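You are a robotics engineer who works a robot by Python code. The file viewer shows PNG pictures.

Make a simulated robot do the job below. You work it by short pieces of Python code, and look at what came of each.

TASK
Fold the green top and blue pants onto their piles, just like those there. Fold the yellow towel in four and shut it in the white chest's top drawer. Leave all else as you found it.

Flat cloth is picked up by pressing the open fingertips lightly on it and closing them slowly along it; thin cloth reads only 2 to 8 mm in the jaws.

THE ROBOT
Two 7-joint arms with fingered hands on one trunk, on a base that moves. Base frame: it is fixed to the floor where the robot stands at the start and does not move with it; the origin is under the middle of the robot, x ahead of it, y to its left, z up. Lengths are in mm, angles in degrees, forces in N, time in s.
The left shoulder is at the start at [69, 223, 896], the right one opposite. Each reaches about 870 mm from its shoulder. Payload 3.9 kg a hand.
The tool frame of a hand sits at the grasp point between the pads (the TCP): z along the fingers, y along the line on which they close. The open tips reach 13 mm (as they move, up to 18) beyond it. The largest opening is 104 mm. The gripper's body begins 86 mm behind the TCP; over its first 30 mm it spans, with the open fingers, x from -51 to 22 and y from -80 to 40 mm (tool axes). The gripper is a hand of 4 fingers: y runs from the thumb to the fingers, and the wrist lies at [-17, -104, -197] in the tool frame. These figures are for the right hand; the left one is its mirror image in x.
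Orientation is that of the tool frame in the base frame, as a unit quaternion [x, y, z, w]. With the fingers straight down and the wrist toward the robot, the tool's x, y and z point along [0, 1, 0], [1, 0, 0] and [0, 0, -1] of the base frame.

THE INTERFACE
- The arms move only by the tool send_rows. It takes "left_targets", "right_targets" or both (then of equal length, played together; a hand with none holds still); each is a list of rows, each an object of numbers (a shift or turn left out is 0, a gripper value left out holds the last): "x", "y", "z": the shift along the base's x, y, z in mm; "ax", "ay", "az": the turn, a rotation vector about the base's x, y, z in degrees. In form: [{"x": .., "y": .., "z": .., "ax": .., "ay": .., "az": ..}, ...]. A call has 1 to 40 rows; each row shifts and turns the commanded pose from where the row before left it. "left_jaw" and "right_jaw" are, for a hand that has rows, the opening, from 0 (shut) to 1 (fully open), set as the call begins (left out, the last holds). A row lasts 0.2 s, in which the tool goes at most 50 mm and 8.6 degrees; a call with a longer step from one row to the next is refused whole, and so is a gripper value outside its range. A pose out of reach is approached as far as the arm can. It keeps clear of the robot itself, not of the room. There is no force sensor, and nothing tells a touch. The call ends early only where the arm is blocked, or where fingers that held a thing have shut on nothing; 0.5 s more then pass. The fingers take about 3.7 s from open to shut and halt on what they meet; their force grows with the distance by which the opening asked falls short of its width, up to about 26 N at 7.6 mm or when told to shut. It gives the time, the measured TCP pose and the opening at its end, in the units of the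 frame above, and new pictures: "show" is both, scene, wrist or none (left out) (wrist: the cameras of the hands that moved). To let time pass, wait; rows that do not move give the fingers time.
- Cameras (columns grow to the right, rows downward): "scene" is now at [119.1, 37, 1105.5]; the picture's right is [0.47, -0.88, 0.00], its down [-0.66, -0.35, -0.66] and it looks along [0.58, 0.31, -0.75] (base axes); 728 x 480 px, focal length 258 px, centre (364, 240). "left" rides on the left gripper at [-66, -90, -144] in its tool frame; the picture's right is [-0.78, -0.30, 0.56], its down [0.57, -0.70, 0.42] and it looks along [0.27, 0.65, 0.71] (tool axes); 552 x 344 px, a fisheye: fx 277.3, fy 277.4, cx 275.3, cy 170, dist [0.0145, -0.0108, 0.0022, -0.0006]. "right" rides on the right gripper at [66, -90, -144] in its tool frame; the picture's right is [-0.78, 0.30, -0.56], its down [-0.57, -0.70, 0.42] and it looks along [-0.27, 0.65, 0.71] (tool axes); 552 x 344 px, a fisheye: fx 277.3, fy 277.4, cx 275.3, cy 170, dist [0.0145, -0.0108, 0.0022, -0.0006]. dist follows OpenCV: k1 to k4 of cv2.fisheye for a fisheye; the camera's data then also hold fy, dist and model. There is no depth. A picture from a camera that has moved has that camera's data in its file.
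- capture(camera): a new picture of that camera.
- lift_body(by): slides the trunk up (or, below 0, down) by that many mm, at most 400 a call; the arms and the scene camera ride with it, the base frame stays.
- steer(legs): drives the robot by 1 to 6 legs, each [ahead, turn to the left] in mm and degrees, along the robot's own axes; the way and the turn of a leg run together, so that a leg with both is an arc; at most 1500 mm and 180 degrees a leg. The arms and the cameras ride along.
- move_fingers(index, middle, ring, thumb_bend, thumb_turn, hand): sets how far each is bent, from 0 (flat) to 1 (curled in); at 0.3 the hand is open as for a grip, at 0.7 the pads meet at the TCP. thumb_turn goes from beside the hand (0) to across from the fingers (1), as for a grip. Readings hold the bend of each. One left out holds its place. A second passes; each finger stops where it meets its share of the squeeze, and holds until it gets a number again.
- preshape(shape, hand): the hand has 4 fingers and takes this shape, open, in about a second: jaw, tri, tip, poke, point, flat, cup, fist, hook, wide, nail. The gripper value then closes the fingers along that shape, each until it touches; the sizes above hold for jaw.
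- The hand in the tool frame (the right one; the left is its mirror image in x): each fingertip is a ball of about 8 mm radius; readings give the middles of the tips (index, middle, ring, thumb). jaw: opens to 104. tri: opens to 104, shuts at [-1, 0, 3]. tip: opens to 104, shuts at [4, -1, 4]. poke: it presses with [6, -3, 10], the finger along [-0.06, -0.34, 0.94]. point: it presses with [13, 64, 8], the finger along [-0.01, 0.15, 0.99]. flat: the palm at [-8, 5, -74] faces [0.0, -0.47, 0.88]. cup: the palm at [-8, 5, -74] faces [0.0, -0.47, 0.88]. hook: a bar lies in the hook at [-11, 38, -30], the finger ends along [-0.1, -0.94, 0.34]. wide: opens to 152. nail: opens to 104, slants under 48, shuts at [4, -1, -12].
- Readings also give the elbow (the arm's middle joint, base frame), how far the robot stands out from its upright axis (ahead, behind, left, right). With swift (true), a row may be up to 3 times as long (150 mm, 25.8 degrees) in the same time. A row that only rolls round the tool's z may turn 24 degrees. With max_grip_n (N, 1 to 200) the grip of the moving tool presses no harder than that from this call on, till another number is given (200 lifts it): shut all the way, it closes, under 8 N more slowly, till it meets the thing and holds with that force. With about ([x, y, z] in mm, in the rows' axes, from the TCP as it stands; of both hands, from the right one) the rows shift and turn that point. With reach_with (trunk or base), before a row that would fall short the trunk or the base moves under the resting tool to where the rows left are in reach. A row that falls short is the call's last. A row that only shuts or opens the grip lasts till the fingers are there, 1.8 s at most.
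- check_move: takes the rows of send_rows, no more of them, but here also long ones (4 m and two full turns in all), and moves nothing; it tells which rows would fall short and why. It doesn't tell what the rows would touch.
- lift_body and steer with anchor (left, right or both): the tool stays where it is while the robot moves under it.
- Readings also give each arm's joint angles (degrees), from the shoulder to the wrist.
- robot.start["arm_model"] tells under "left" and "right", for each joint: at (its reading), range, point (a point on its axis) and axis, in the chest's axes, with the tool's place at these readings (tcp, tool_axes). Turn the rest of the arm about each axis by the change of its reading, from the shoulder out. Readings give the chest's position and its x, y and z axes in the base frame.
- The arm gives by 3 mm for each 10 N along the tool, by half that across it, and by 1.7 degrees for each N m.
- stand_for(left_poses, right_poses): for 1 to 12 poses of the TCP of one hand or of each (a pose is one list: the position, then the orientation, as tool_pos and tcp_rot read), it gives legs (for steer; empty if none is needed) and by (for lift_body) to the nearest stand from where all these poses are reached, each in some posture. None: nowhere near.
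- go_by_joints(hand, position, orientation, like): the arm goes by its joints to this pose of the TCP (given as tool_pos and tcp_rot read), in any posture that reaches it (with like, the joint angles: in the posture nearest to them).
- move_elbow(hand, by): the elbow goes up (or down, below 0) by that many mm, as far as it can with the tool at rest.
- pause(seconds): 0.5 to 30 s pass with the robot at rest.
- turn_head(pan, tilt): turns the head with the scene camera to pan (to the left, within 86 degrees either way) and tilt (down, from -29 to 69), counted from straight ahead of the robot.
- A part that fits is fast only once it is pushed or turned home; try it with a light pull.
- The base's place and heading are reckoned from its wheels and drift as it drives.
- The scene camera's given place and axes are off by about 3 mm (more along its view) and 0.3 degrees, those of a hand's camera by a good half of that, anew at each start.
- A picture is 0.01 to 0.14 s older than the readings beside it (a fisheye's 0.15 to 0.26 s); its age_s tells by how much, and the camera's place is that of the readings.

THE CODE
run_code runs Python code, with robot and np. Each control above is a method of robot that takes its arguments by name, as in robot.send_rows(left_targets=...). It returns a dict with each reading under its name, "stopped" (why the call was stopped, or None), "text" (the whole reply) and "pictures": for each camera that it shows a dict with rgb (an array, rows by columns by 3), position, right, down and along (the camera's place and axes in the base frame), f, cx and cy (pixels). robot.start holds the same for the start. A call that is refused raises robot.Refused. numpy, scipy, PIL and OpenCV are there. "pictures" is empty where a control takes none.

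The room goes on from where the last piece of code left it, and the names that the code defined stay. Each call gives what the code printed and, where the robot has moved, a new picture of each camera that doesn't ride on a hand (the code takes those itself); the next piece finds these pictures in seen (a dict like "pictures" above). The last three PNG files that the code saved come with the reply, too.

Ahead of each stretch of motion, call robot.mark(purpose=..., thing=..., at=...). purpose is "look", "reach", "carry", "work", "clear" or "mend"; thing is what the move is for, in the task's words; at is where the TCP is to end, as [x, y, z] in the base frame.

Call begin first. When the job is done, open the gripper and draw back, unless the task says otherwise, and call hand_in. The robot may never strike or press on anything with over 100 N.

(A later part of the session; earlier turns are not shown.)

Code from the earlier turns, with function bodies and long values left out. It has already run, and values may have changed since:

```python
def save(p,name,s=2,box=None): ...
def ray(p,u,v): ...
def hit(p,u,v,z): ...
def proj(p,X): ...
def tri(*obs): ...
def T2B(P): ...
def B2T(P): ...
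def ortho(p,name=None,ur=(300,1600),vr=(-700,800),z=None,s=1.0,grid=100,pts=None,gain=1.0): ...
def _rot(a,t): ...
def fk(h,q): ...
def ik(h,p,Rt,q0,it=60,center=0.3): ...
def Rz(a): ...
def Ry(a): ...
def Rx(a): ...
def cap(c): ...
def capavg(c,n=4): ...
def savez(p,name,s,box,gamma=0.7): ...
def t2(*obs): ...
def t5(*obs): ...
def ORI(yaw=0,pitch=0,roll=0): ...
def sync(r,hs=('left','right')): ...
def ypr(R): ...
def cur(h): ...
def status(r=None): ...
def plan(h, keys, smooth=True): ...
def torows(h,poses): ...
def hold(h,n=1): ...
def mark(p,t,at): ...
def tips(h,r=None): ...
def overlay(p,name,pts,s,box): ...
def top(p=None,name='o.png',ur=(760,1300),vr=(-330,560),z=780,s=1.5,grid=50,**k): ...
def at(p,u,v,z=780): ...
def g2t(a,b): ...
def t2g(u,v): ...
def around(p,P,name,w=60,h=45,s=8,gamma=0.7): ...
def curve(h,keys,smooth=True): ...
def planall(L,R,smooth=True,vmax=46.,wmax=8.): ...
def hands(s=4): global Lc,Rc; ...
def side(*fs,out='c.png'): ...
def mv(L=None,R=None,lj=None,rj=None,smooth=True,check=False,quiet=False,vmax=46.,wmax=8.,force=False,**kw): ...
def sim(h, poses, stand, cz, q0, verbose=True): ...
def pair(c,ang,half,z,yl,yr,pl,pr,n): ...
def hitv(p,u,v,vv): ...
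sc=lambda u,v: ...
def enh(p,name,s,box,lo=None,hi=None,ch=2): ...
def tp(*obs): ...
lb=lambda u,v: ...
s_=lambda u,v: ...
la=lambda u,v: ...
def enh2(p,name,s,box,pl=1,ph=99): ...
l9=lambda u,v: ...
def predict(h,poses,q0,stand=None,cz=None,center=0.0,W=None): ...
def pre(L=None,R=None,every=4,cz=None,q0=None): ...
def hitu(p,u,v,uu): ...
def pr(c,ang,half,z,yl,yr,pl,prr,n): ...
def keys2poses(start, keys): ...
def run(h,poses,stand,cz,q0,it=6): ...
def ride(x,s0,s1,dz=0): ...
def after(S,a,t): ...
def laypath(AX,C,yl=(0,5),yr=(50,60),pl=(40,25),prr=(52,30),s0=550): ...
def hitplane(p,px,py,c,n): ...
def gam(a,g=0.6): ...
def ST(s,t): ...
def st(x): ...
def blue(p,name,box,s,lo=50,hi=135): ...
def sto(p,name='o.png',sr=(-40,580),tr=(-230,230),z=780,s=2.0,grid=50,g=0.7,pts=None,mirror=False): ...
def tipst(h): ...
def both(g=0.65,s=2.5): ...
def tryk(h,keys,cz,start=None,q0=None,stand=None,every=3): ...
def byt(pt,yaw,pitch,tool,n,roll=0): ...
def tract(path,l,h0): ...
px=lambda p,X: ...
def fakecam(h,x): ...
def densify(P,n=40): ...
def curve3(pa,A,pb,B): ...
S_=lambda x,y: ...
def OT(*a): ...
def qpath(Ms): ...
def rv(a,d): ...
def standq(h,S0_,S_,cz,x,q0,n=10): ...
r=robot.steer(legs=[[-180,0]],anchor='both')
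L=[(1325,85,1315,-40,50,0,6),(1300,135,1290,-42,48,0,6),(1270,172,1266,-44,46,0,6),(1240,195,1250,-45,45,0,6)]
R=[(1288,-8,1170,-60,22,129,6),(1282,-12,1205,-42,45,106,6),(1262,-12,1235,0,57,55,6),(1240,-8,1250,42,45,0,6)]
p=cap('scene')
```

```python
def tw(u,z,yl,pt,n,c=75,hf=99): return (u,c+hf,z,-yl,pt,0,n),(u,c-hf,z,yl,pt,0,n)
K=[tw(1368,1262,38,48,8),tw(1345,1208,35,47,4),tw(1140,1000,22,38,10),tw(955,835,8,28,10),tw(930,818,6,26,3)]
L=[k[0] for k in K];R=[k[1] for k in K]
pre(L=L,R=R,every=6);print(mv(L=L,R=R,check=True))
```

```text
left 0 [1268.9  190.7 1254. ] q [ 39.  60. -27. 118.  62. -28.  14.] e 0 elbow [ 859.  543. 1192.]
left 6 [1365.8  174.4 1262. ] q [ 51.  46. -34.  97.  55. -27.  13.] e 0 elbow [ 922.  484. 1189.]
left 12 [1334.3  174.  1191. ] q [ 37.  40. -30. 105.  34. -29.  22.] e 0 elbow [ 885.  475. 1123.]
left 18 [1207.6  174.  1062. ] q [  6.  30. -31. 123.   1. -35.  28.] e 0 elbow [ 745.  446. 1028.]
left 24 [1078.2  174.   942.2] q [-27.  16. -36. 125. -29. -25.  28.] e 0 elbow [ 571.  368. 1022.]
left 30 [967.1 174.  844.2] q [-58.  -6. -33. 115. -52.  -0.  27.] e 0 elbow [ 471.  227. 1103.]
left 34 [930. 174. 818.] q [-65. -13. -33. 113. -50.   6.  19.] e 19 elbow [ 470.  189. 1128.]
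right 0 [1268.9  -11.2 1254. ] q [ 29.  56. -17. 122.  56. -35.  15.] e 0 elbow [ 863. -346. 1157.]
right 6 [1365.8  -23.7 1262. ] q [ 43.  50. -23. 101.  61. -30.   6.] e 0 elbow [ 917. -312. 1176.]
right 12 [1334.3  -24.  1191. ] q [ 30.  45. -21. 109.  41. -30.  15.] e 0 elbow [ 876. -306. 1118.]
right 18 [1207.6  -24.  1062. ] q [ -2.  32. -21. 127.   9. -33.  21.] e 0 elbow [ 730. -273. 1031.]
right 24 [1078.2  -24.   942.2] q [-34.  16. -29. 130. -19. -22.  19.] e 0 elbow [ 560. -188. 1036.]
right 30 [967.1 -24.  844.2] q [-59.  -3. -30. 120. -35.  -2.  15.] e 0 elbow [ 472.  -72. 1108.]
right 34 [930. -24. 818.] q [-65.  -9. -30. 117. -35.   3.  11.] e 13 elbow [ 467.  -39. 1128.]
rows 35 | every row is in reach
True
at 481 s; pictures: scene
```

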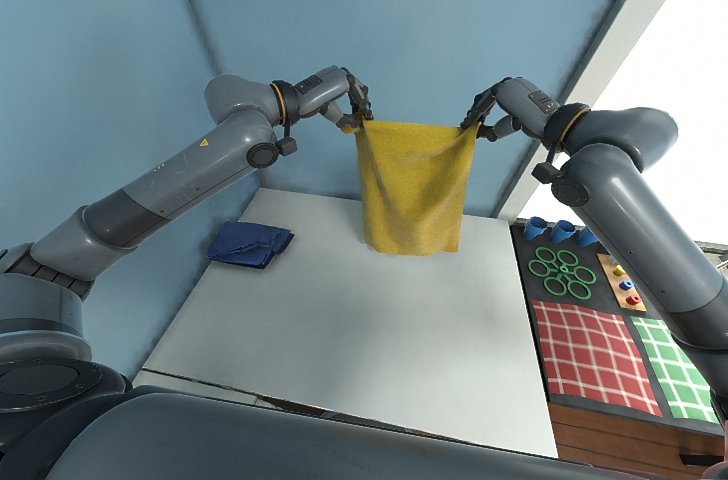

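```python
K=[tw(1372,1262,40,42,8),tw(1350,1208,38,36,4),tw(1148,1000,30,16,10),tw(965,836,20,12,10),tw(940,818,18,14,3)]
L=[k[0] for k in K];R=[k[1] for k in K]
pre(L=L,R=R,every=6);print(mv(L=L,R=R,check=True))
```

```text
left 0 [1269.5  190.7 1254. ] q [ 40.  60. -28. 118.  63. -29.  14.] e 0 elbow [ 861.  543. 1196.]
left 6 [1369.7  174.4 1262. ] q [ 57.  48. -37.  94.  65. -31.   8.] e 0 elbow [ 932.  485. 1216.]
left 12 [1339.6  174.  1191. ] q [ 50.  49. -39. 101.  53. -37.  18.] e 0 elbow [ 914.  494. 1190.]
left 18 [1214.8  174.  1061.9] q [ 31.  52. -42. 122.  31. -49.  35.] e 0 elbow [ 844.  522. 1137.]
left 24 [1087.   174.   942.7] q [  7.  50. -50. 131.   2. -52.  46.] e 0 elbow [ 739.  523. 1083.]
left 30 [977.1 174.  845.5] q [-16.  44. -55. 126. -30. -45.  56.] e 0 elbow [ 622.  496. 1065.]
left 34 [940. 174. 818.] q [-26.  41. -54. 121. -46. -38.  66.] e 0 elbow [ 575.  478. 1070.]
right 0 [1269.5  -11.2 1254. ] q [ 30.  56. -17. 121.  57. -35.  15.] e 0 elbow [ 865. -347. 1161.]
right 6 [1369.7  -23.7 1262. ] q [ 48.  52. -25.  98.  69. -36.   2.] e 0 elbow [ 928. -312. 1197.]
right 12 [1339.6  -24.  1191. ] q [ 41.  53. -28. 105.  57. -40.  12.] e 0 elbow [ 906. -322. 1176.]
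right 18 [1214.8  -24.  1061.9] q [ 20.  56. -30. 126.  35. -49.  29.] e 0 elbow [ 825. -350. 1131.]
right 24 [1087.   -24.   942.7] q [ -6.  51. -37. 135.   5. -49.  38.] e 0 elbow [ 708. -344. 1086.]
right 30 [977.1 -24.  845.5] q [-31.  41. -42. 129. -26. -38.  46.] e 0 elbow [ 582. -300. 1080.]
right 34 [940. -24. 818.] q [-41.  34. -39. 123. -43. -27.  53.] e 0 elbow [ 529. -264. 1090.]
rows 35 | every row is in reach
True
at 481 s; pictures: scene
```

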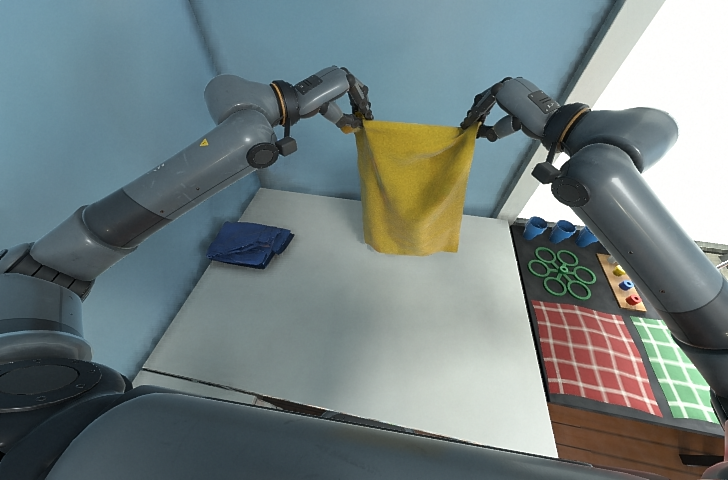

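```python
mark('carry','yellow towel',L[-1][:3])
mv(L=L,R=R,vmax=36)
p=top(None,'o.png',ur=(800,1480),vr=(-220,400),z=780,s=1.7)
Lc=capavg('left',2);Rc=capavg('right',2);both(0.85)
```

```text
left pos [938.9 173.7 818. ] ypr [-18.2  14.1  -0.1] dcmd [-1.1 -0.3  0. ] w 0.0 elbow [ 571.7  475.4 1069.8] 
     q [-27.  41. -53. 121. -46. -37.  65.] tips [[-7.1, 4.9, 5.5], [11.4, 6.9, 5.0], [29.1, 1.9, 0.7], [3.4, -9.6, 2.5]]
right pos [939.6 -24.3 818.7] ypr [18.  14.1 -0.1] dcmd [-0.4 -0.3  0.7] w 0.0 elbow [ 518.7 -248.5 1089. ] 
     q [-43.  31. -38. 123. -41. -26.  47.] tips [[6.8, 3.0, 3.9], [-11.5, 2.7, 5.2], [-28.9, 0.5, -0.1], [-1.2, -10.1, 2.4]]
t 488.7 stopped None chest [ 630.2   90.  1282.4]
at 489 s; pictures: scene, o.png, h.png
```

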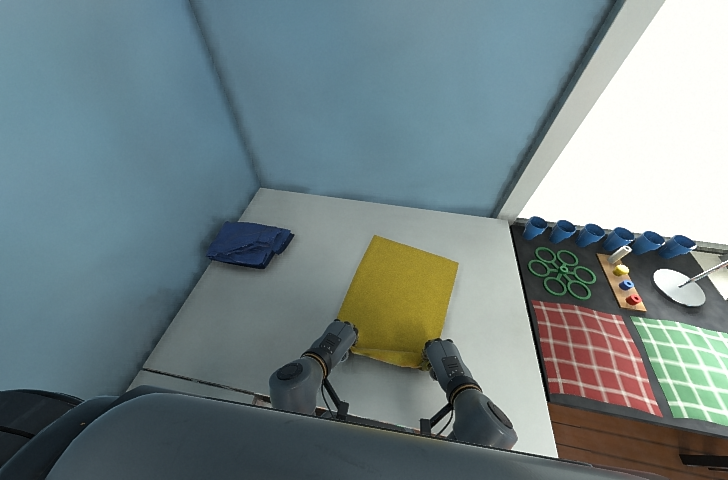

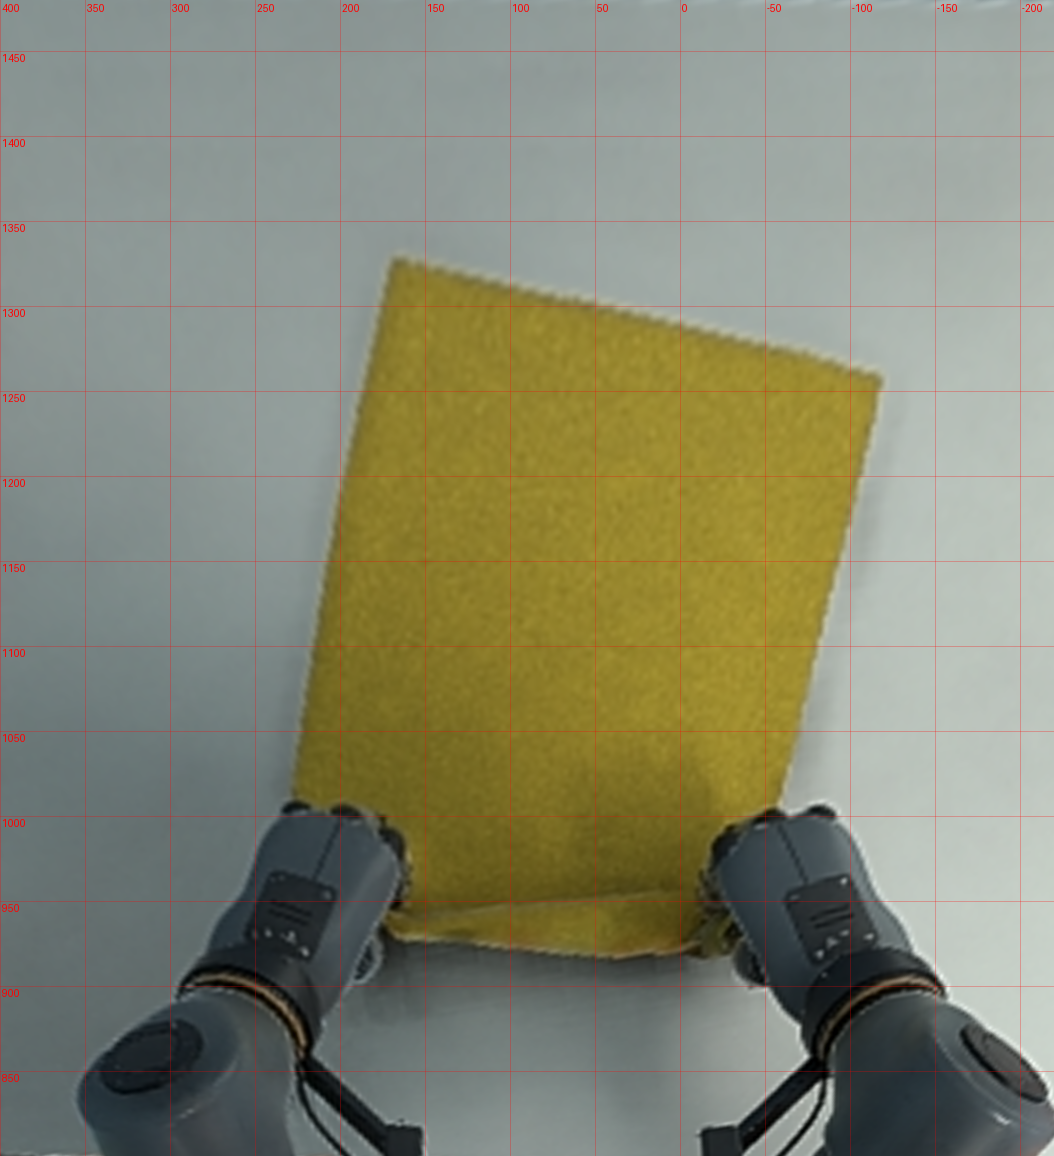

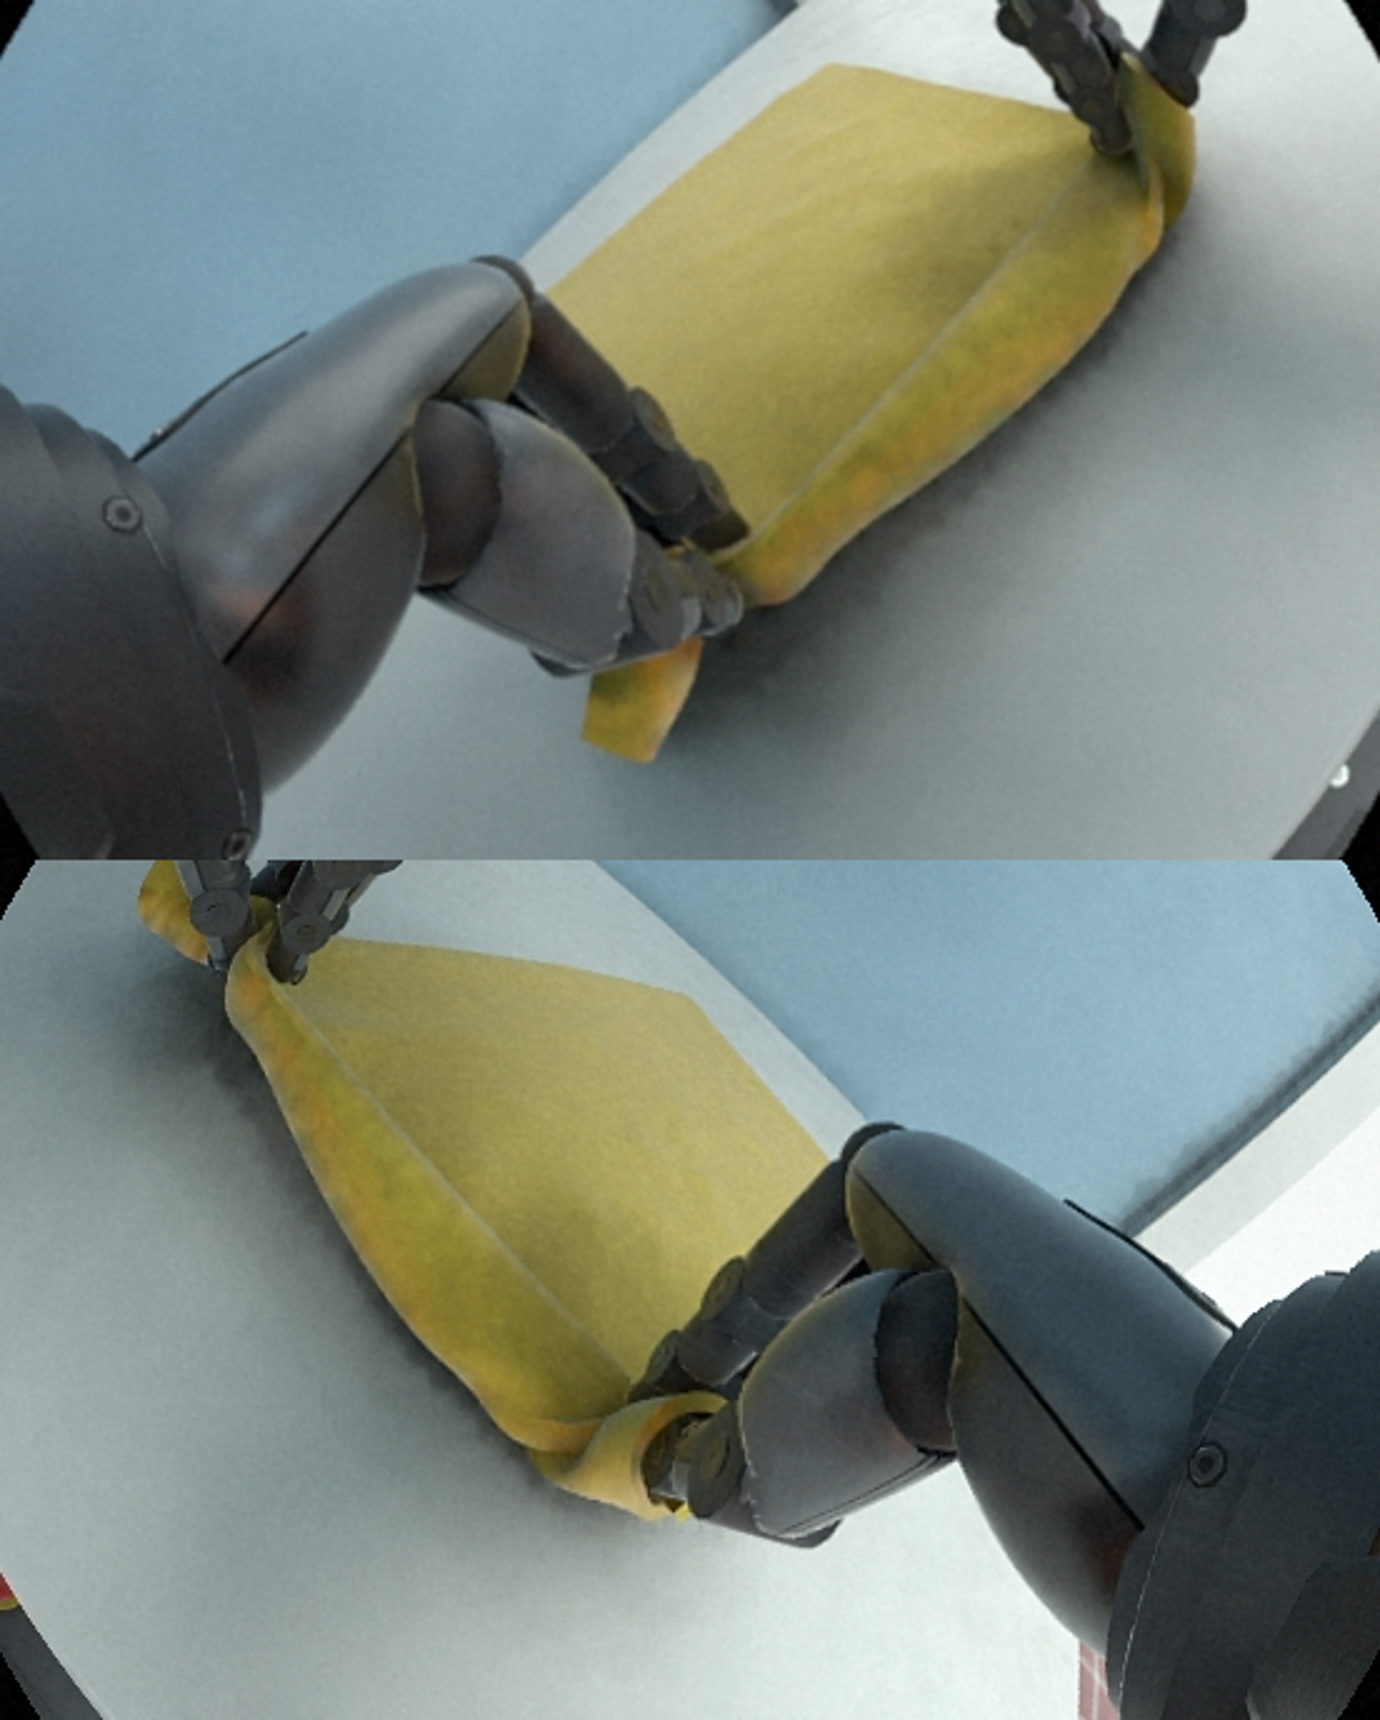

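```python
mark('work','yellow towel',(860,205,806))
L=[(937,176,812,-18,8,0,5),(933,180,806,-18,0,0,5),(895,195,804,-18,-4,0,4),(858,212,804,-18,-4,0,4),(860,230,850,-18,0,0,3),(960,270,900,-15,5,0,5)]
R=[(937,-25,812,16,8,0,5),(933,-26,806,12,0,0,5),(885,-22,804,10,-4,0,4),(835,-18,804,10,-4,0,4),(838,-40,850,10,0,0,3),(940,-130,900,10,5,0,5)]
pre(L=L,R=R,every=5);print(mv(L=L,R=R,check=True))
mv(L=L,R=R,lj=0.5,rj=0.5)
p=top(None,'o.png',ur=(800,1400),vr=(-220,400),z=780,s=1.7)
Lc=capavg('left',2);Rc=capavg('right',2);both(0.85)
```

```text
left 0 [939.5 174.3 816.8] q [-26.  41. -54. 121. -44. -39.  64.] e 0 elbow [ 576.  477. 1069.]
left 5 [936.4 176.5 810.7] q [-21.  42. -57. 124. -33. -47.  58.] e 0 elbow [ 599.  485. 1065.]
left 10 [928.  182.4 805.3] q [-17.  43. -58. 126. -21. -56.  53.] e 0 elbow [ 619.  490. 1062.]
left 15 [871.8 203.  804. ] q [-25.  49. -59. 130. -26. -54.  55.] e 0 elbow [ 584.  509. 1094.]
left 20 [860. 230. 850.] q [-33.  60. -55. 140. -32. -49.  61.] e 0 elbow [ 566.  541. 1146.]
left 25 [960. 270. 900.] q [-22.  68. -44. 143. -14. -49.  62.] e 0 elbow [ 624.  571. 1162.]
left 25 [960. 270. 900.] q [-22.  68. -44. 143. -14. -49.  62.] e 0 elbow [ 624.  571. 1162.]
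right 0 [939.5 -24.2 816.8] q [-42.  32. -39. 124. -39. -28.  47.] e 0 elbow [ 524. -254. 1087.]
right 5 [936.4 -25.2 810.7] q [-37.  34. -43. 125. -32. -40.  47.] e 0 elbow [ 547. -269. 1078.]
right 10 [926.9 -25.6 805.3] q [-33.  34. -45. 127. -26. -52.  46.] e 0 elbow [ 563. -268. 1067.]
right 15 [853.9 -19.5 804. ] q [-43.  37. -50. 129. -37. -51.  53.] e 0 elbow [ 521. -272. 1102.]
right 20 [838. -40. 850.] q [-50.  47. -49. 138. -45. -48.  62.] e 0 elbow [ 510. -310. 1152.]
right 25 [ 940. -130.  900.] q [-45.  69. -26. 143. -21. -42.  69.] e 10 elbow [ 586. -388. 1208.]
right 25 [ 940. -130.  900.] q [-45.  69. -26. 143. -21. -42.  69.] e 10 elbow [ 586. -388. 1208.]
rows 26 | every row is in reach
True
left pos [959.8 270.  900.3] ypr [-14.8   5.1  -0. ] dcmd [-0.2 -0.   0.3] w 52.2 elbow [ 621.1  569.5 1161.1] 
     q [-22.  67. -43. 143. -14. -49.  62.] tips [[-10.8, 33.3, 3.8], [11.3, 33.9, 4.1], [31.8, 33.6, 1.3], [-0.4, -35.0, 3.0]]
right pos [ 939.4 -130.3  900.6] ypr [9.9 4.9 0.1] dcmd [-0.6 -0.3  0.6] w 51.5 elbow [ 780.8 -410.3 1329.1] 
     q [  61.   98. -138.  143.  -42.  -50.  123.] tips [[10.3, 33.1, 4.3], [-10.8, 33.8, 4.0], [-32.4, 33.9, -0.3], [-0.2, -35.0, 4.1]]
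t 497.1 stopped None chest [ 630.4   90.  1283.6]
at 497 s; pictures: scene, o.png, h.png
```

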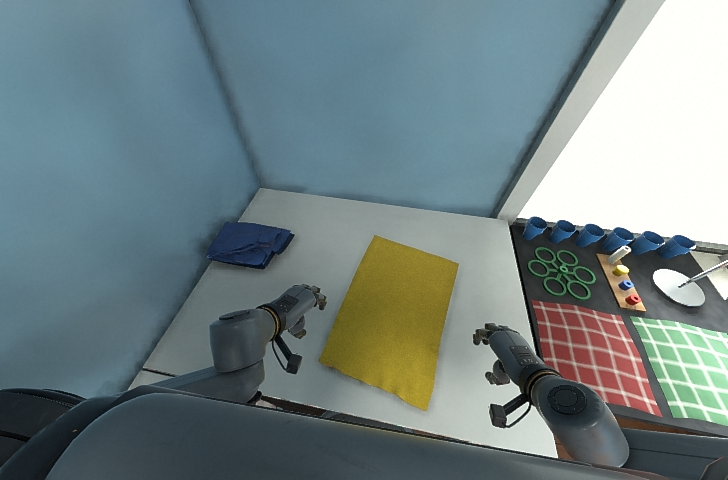

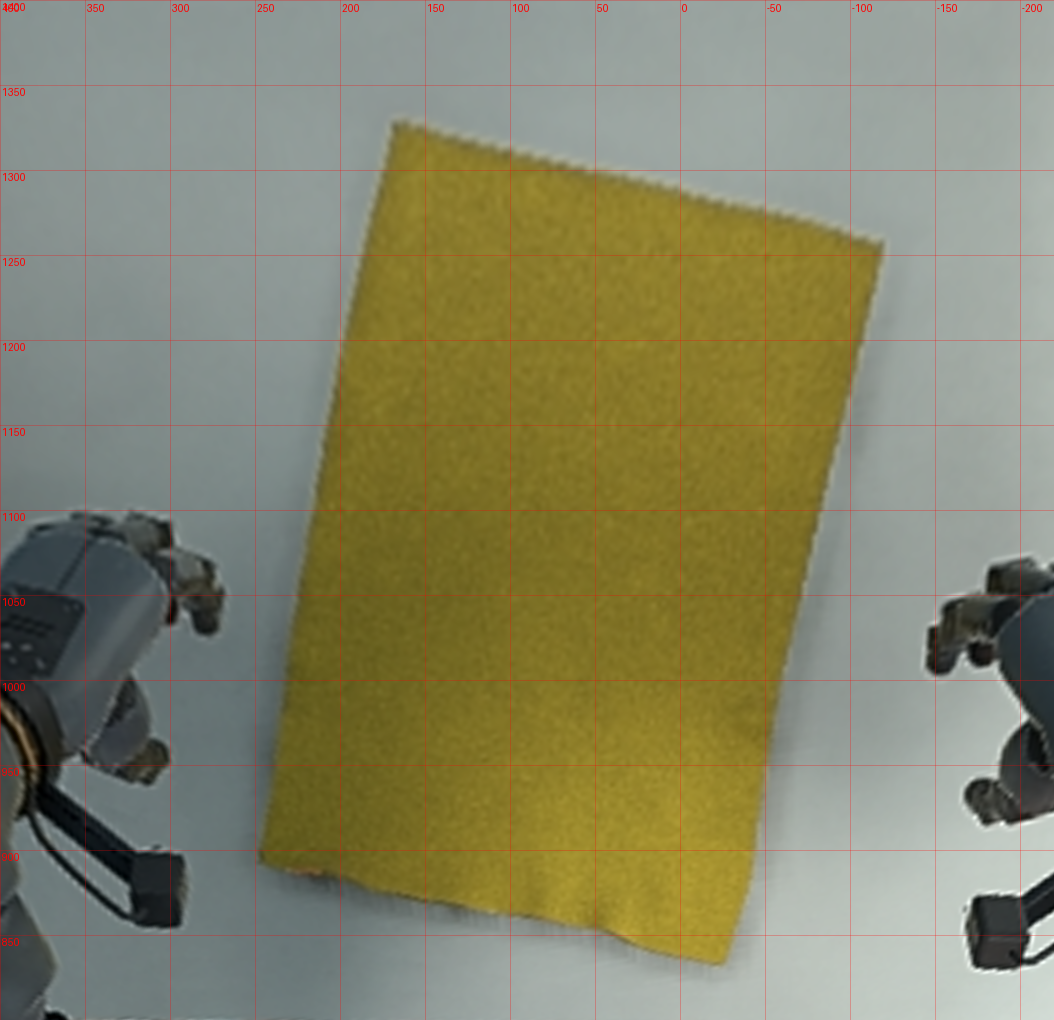

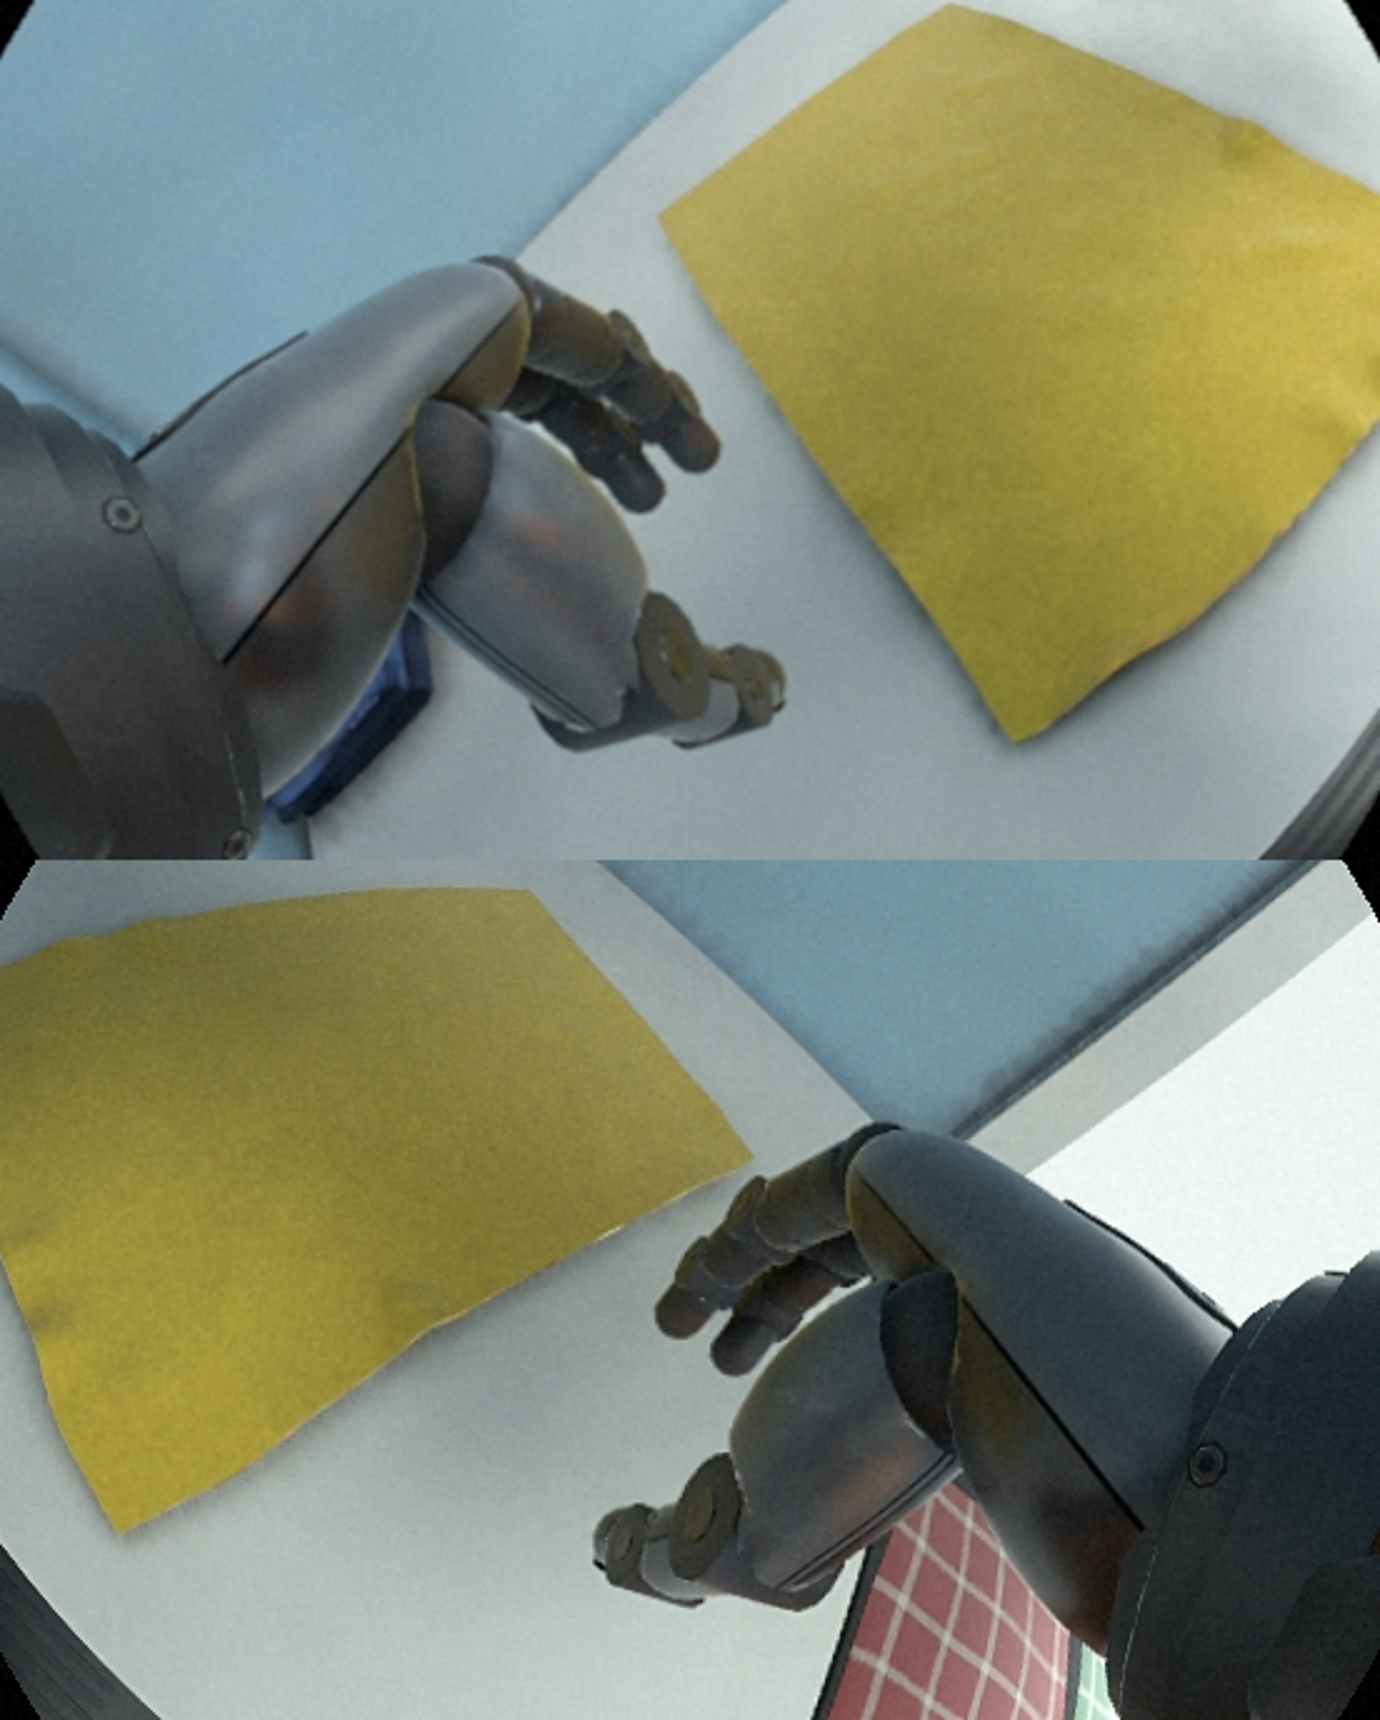

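```python
import inspect
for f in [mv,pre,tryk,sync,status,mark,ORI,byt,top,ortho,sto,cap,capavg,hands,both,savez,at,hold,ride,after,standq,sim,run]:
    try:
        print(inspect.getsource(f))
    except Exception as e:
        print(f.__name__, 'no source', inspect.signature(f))
print(cur('left'),cur('right'))
p=capavg('scene',3)
savez(p,'s.png',2)
```

```text
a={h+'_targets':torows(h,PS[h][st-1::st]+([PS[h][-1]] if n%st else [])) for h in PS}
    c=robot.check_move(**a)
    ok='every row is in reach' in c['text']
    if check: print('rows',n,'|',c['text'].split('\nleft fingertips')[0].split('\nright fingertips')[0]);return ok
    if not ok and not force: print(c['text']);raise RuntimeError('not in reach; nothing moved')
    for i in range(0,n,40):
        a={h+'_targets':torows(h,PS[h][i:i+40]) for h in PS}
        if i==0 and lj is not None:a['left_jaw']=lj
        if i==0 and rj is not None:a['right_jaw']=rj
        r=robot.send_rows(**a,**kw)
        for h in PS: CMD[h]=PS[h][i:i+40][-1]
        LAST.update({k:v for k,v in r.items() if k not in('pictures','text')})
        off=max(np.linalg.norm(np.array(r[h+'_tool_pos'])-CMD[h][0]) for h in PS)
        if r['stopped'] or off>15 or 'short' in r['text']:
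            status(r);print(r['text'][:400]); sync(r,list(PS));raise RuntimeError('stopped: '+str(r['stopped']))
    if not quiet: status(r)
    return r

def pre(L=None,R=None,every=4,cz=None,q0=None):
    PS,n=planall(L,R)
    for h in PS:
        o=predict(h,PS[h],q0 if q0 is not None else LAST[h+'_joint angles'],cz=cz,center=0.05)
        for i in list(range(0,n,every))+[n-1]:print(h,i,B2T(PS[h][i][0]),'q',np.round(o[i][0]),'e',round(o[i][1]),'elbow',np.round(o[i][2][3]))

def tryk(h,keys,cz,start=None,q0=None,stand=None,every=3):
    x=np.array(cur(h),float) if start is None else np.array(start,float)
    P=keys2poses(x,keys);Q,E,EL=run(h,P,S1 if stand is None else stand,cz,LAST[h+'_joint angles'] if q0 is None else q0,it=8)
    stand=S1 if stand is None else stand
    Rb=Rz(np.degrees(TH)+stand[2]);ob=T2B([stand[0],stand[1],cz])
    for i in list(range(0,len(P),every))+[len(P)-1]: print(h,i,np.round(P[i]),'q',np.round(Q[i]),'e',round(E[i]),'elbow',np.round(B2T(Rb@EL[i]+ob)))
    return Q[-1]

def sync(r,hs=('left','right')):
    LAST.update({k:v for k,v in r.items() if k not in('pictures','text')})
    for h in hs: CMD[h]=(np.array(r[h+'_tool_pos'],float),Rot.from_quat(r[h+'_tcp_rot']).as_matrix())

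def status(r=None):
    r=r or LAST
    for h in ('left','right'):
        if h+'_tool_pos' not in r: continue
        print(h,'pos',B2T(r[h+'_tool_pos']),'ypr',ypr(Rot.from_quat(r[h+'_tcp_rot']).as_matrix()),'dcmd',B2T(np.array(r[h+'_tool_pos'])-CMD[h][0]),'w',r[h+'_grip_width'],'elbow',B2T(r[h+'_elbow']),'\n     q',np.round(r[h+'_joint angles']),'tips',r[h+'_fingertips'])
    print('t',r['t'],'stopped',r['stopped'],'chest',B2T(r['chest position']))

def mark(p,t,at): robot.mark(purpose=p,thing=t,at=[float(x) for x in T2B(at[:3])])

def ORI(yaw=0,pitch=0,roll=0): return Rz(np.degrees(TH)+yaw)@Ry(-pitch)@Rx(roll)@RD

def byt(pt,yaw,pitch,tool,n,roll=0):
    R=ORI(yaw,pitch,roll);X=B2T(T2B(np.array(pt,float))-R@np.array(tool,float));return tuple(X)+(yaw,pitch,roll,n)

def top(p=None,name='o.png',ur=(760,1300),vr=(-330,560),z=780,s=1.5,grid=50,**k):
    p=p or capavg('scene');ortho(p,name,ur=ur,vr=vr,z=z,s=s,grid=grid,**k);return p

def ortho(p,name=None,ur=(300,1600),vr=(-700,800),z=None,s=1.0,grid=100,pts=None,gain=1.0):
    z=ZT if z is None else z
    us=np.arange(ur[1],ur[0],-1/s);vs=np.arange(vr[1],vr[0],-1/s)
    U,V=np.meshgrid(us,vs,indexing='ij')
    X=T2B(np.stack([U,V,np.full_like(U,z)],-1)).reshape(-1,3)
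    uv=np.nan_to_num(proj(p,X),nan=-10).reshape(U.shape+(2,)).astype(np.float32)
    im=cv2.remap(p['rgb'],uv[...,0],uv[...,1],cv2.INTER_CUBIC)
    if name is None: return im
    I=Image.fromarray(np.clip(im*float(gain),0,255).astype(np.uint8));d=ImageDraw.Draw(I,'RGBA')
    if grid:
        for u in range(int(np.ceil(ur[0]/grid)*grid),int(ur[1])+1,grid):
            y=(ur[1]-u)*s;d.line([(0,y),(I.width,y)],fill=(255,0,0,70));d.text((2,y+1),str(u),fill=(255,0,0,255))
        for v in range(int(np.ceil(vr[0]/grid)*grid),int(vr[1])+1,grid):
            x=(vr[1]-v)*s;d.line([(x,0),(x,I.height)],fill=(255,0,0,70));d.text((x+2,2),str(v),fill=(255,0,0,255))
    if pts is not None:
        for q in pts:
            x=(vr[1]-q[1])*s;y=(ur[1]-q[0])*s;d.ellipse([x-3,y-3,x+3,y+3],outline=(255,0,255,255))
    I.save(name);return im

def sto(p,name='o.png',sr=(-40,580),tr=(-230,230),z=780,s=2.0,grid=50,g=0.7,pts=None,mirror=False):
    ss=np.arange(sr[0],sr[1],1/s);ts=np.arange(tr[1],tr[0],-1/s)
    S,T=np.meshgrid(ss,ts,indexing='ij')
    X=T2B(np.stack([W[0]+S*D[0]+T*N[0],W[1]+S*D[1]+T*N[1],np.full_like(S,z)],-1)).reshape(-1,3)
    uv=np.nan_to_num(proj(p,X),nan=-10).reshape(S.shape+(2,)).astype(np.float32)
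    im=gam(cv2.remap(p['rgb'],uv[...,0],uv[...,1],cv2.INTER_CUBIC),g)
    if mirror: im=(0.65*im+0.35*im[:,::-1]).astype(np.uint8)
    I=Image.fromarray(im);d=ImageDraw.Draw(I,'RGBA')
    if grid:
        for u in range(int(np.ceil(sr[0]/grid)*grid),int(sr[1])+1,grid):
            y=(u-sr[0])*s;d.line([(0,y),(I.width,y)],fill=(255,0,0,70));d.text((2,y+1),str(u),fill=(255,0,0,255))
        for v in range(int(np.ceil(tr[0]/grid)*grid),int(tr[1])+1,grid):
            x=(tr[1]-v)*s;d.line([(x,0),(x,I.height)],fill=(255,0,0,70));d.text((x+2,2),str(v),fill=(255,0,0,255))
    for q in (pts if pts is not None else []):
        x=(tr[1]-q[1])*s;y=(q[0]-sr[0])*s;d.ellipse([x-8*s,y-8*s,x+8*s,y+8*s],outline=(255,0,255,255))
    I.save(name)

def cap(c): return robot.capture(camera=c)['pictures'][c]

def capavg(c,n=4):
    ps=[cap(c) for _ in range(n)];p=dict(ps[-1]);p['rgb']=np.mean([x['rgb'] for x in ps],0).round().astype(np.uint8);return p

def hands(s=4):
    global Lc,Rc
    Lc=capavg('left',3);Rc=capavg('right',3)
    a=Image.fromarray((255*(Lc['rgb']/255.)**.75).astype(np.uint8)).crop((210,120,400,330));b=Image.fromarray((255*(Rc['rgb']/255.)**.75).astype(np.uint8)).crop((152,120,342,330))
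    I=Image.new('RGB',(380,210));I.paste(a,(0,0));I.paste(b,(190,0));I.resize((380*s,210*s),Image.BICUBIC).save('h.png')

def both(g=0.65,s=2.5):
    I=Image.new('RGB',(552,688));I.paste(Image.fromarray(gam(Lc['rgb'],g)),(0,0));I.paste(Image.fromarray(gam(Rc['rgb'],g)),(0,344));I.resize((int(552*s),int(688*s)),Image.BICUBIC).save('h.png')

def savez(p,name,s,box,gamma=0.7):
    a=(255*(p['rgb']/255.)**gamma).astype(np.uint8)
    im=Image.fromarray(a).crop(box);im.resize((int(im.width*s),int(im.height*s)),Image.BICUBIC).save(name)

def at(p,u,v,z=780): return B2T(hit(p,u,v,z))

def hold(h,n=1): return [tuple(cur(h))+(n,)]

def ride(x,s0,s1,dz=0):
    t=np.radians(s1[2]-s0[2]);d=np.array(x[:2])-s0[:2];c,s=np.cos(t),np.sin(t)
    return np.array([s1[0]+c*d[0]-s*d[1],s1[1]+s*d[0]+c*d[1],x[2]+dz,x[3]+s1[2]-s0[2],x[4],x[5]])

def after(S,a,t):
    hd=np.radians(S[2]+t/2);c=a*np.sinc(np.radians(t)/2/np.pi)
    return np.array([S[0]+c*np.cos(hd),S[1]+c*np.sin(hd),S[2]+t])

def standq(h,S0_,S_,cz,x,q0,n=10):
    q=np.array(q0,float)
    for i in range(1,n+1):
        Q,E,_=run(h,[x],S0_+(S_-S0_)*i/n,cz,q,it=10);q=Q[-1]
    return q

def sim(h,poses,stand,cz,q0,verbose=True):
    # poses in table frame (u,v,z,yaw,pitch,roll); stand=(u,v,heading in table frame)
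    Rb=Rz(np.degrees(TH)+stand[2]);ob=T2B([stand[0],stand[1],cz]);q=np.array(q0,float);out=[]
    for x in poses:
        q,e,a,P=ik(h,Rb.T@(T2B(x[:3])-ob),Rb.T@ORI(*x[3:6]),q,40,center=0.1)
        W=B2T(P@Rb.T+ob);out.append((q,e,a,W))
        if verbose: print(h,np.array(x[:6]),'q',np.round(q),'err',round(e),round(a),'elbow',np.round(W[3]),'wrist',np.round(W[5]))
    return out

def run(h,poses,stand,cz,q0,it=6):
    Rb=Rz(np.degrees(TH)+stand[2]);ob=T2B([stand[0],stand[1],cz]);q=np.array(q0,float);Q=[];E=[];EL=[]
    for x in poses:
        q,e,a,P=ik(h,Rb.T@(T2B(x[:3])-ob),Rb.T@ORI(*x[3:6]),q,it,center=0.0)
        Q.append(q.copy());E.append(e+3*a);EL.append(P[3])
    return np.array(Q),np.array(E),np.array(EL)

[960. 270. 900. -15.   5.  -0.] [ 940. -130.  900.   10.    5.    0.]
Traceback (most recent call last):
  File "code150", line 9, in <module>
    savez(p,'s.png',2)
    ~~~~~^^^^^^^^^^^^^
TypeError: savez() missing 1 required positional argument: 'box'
at 497 s; pictures: none, as the robot has not moved
```

```python
p=capavg('scene',3)
savez(p,'s.png',2,(0,0,728,480))
top(p,'o.png',ur=(760,1500),vr=(-330,700),s=1.2)
print(B2T(p['position']))
```

```text
[ 754.1  104.8 1488.9]
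at 497 s; pictures: s.png, o.png
```

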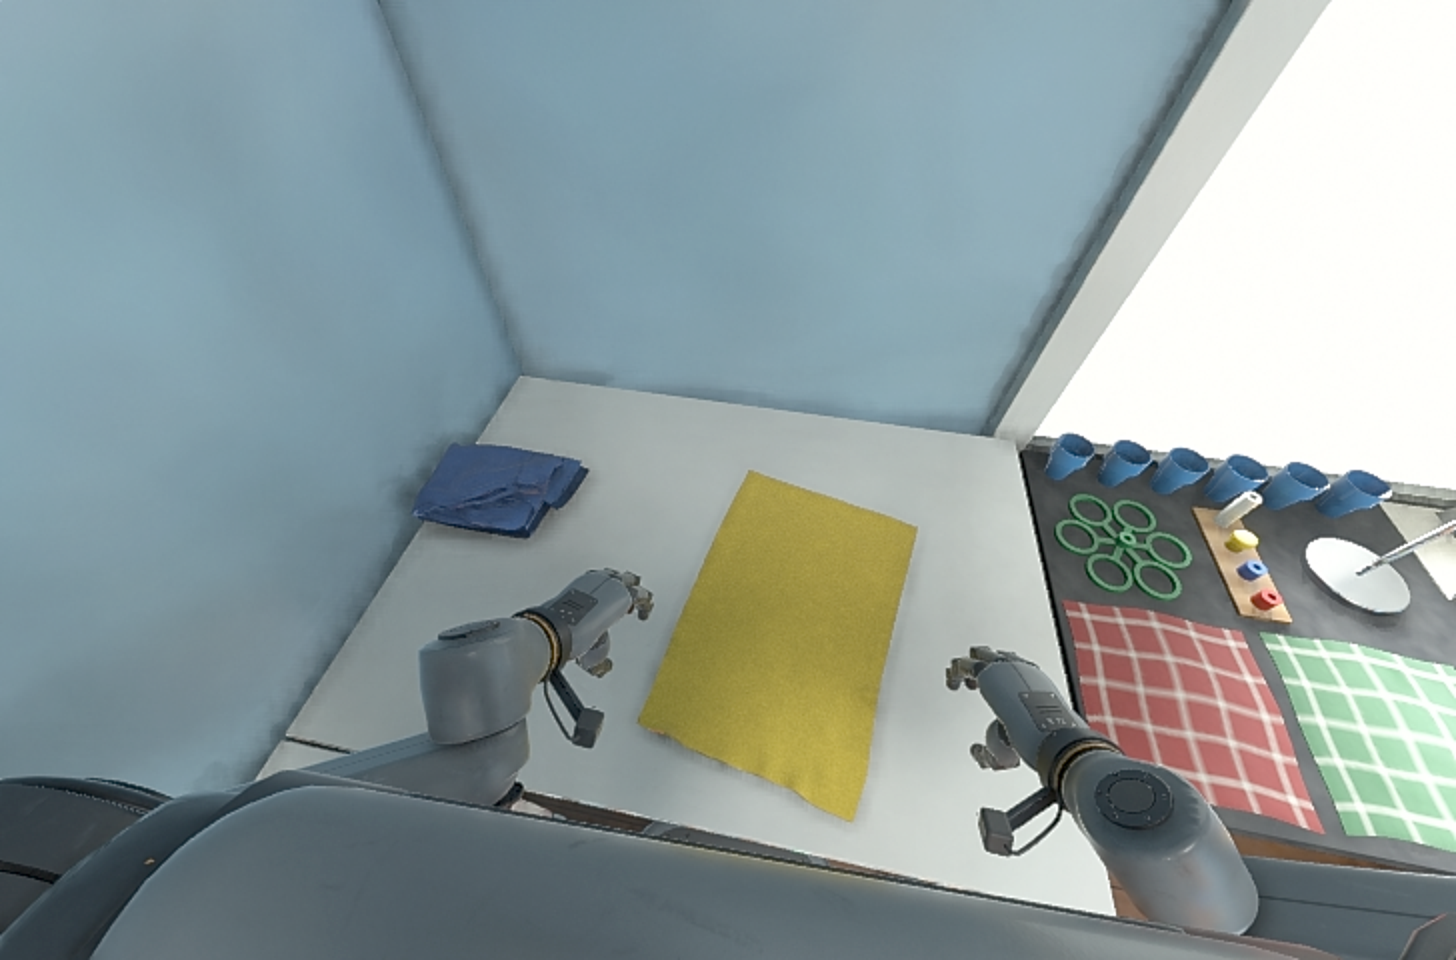

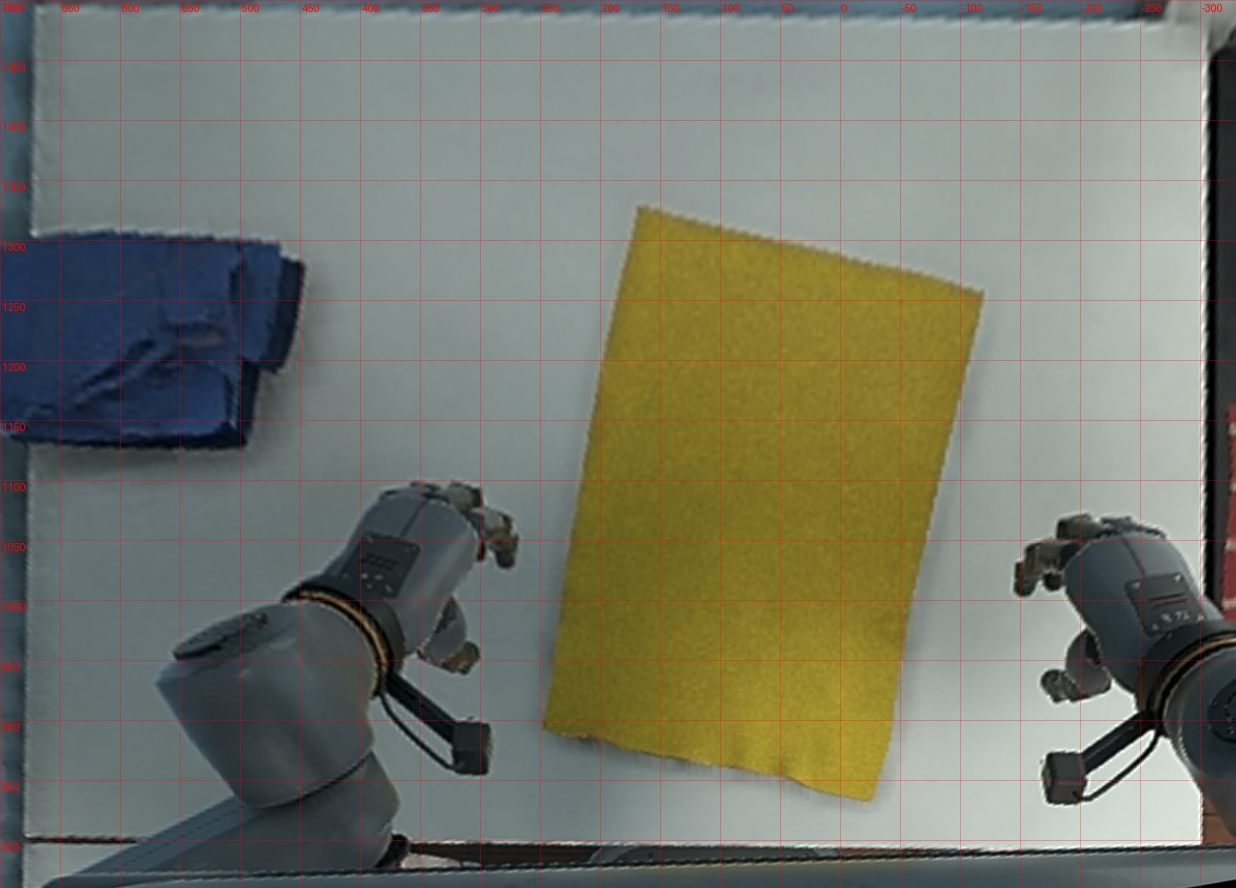

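```python
Lc=capavg('left',3);Rc=capavg('right',3);both(0.7,2)
ortho(p,'o.png',ur=(800,1380),vr=(-180,300),z=782,s=2.2,grid=50,gain=1.3)
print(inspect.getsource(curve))
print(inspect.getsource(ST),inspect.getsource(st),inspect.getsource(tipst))
```

```text
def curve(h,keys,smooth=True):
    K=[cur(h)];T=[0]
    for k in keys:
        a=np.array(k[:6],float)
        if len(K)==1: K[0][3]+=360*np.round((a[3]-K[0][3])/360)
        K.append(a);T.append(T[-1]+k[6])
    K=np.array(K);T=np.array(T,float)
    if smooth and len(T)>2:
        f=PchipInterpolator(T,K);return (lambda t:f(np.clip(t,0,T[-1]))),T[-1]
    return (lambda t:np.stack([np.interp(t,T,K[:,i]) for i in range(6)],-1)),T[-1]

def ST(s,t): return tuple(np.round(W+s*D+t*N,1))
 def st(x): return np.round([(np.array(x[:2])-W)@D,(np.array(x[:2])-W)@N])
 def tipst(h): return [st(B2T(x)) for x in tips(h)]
at 497 s; pictures: h.png, o.png
```

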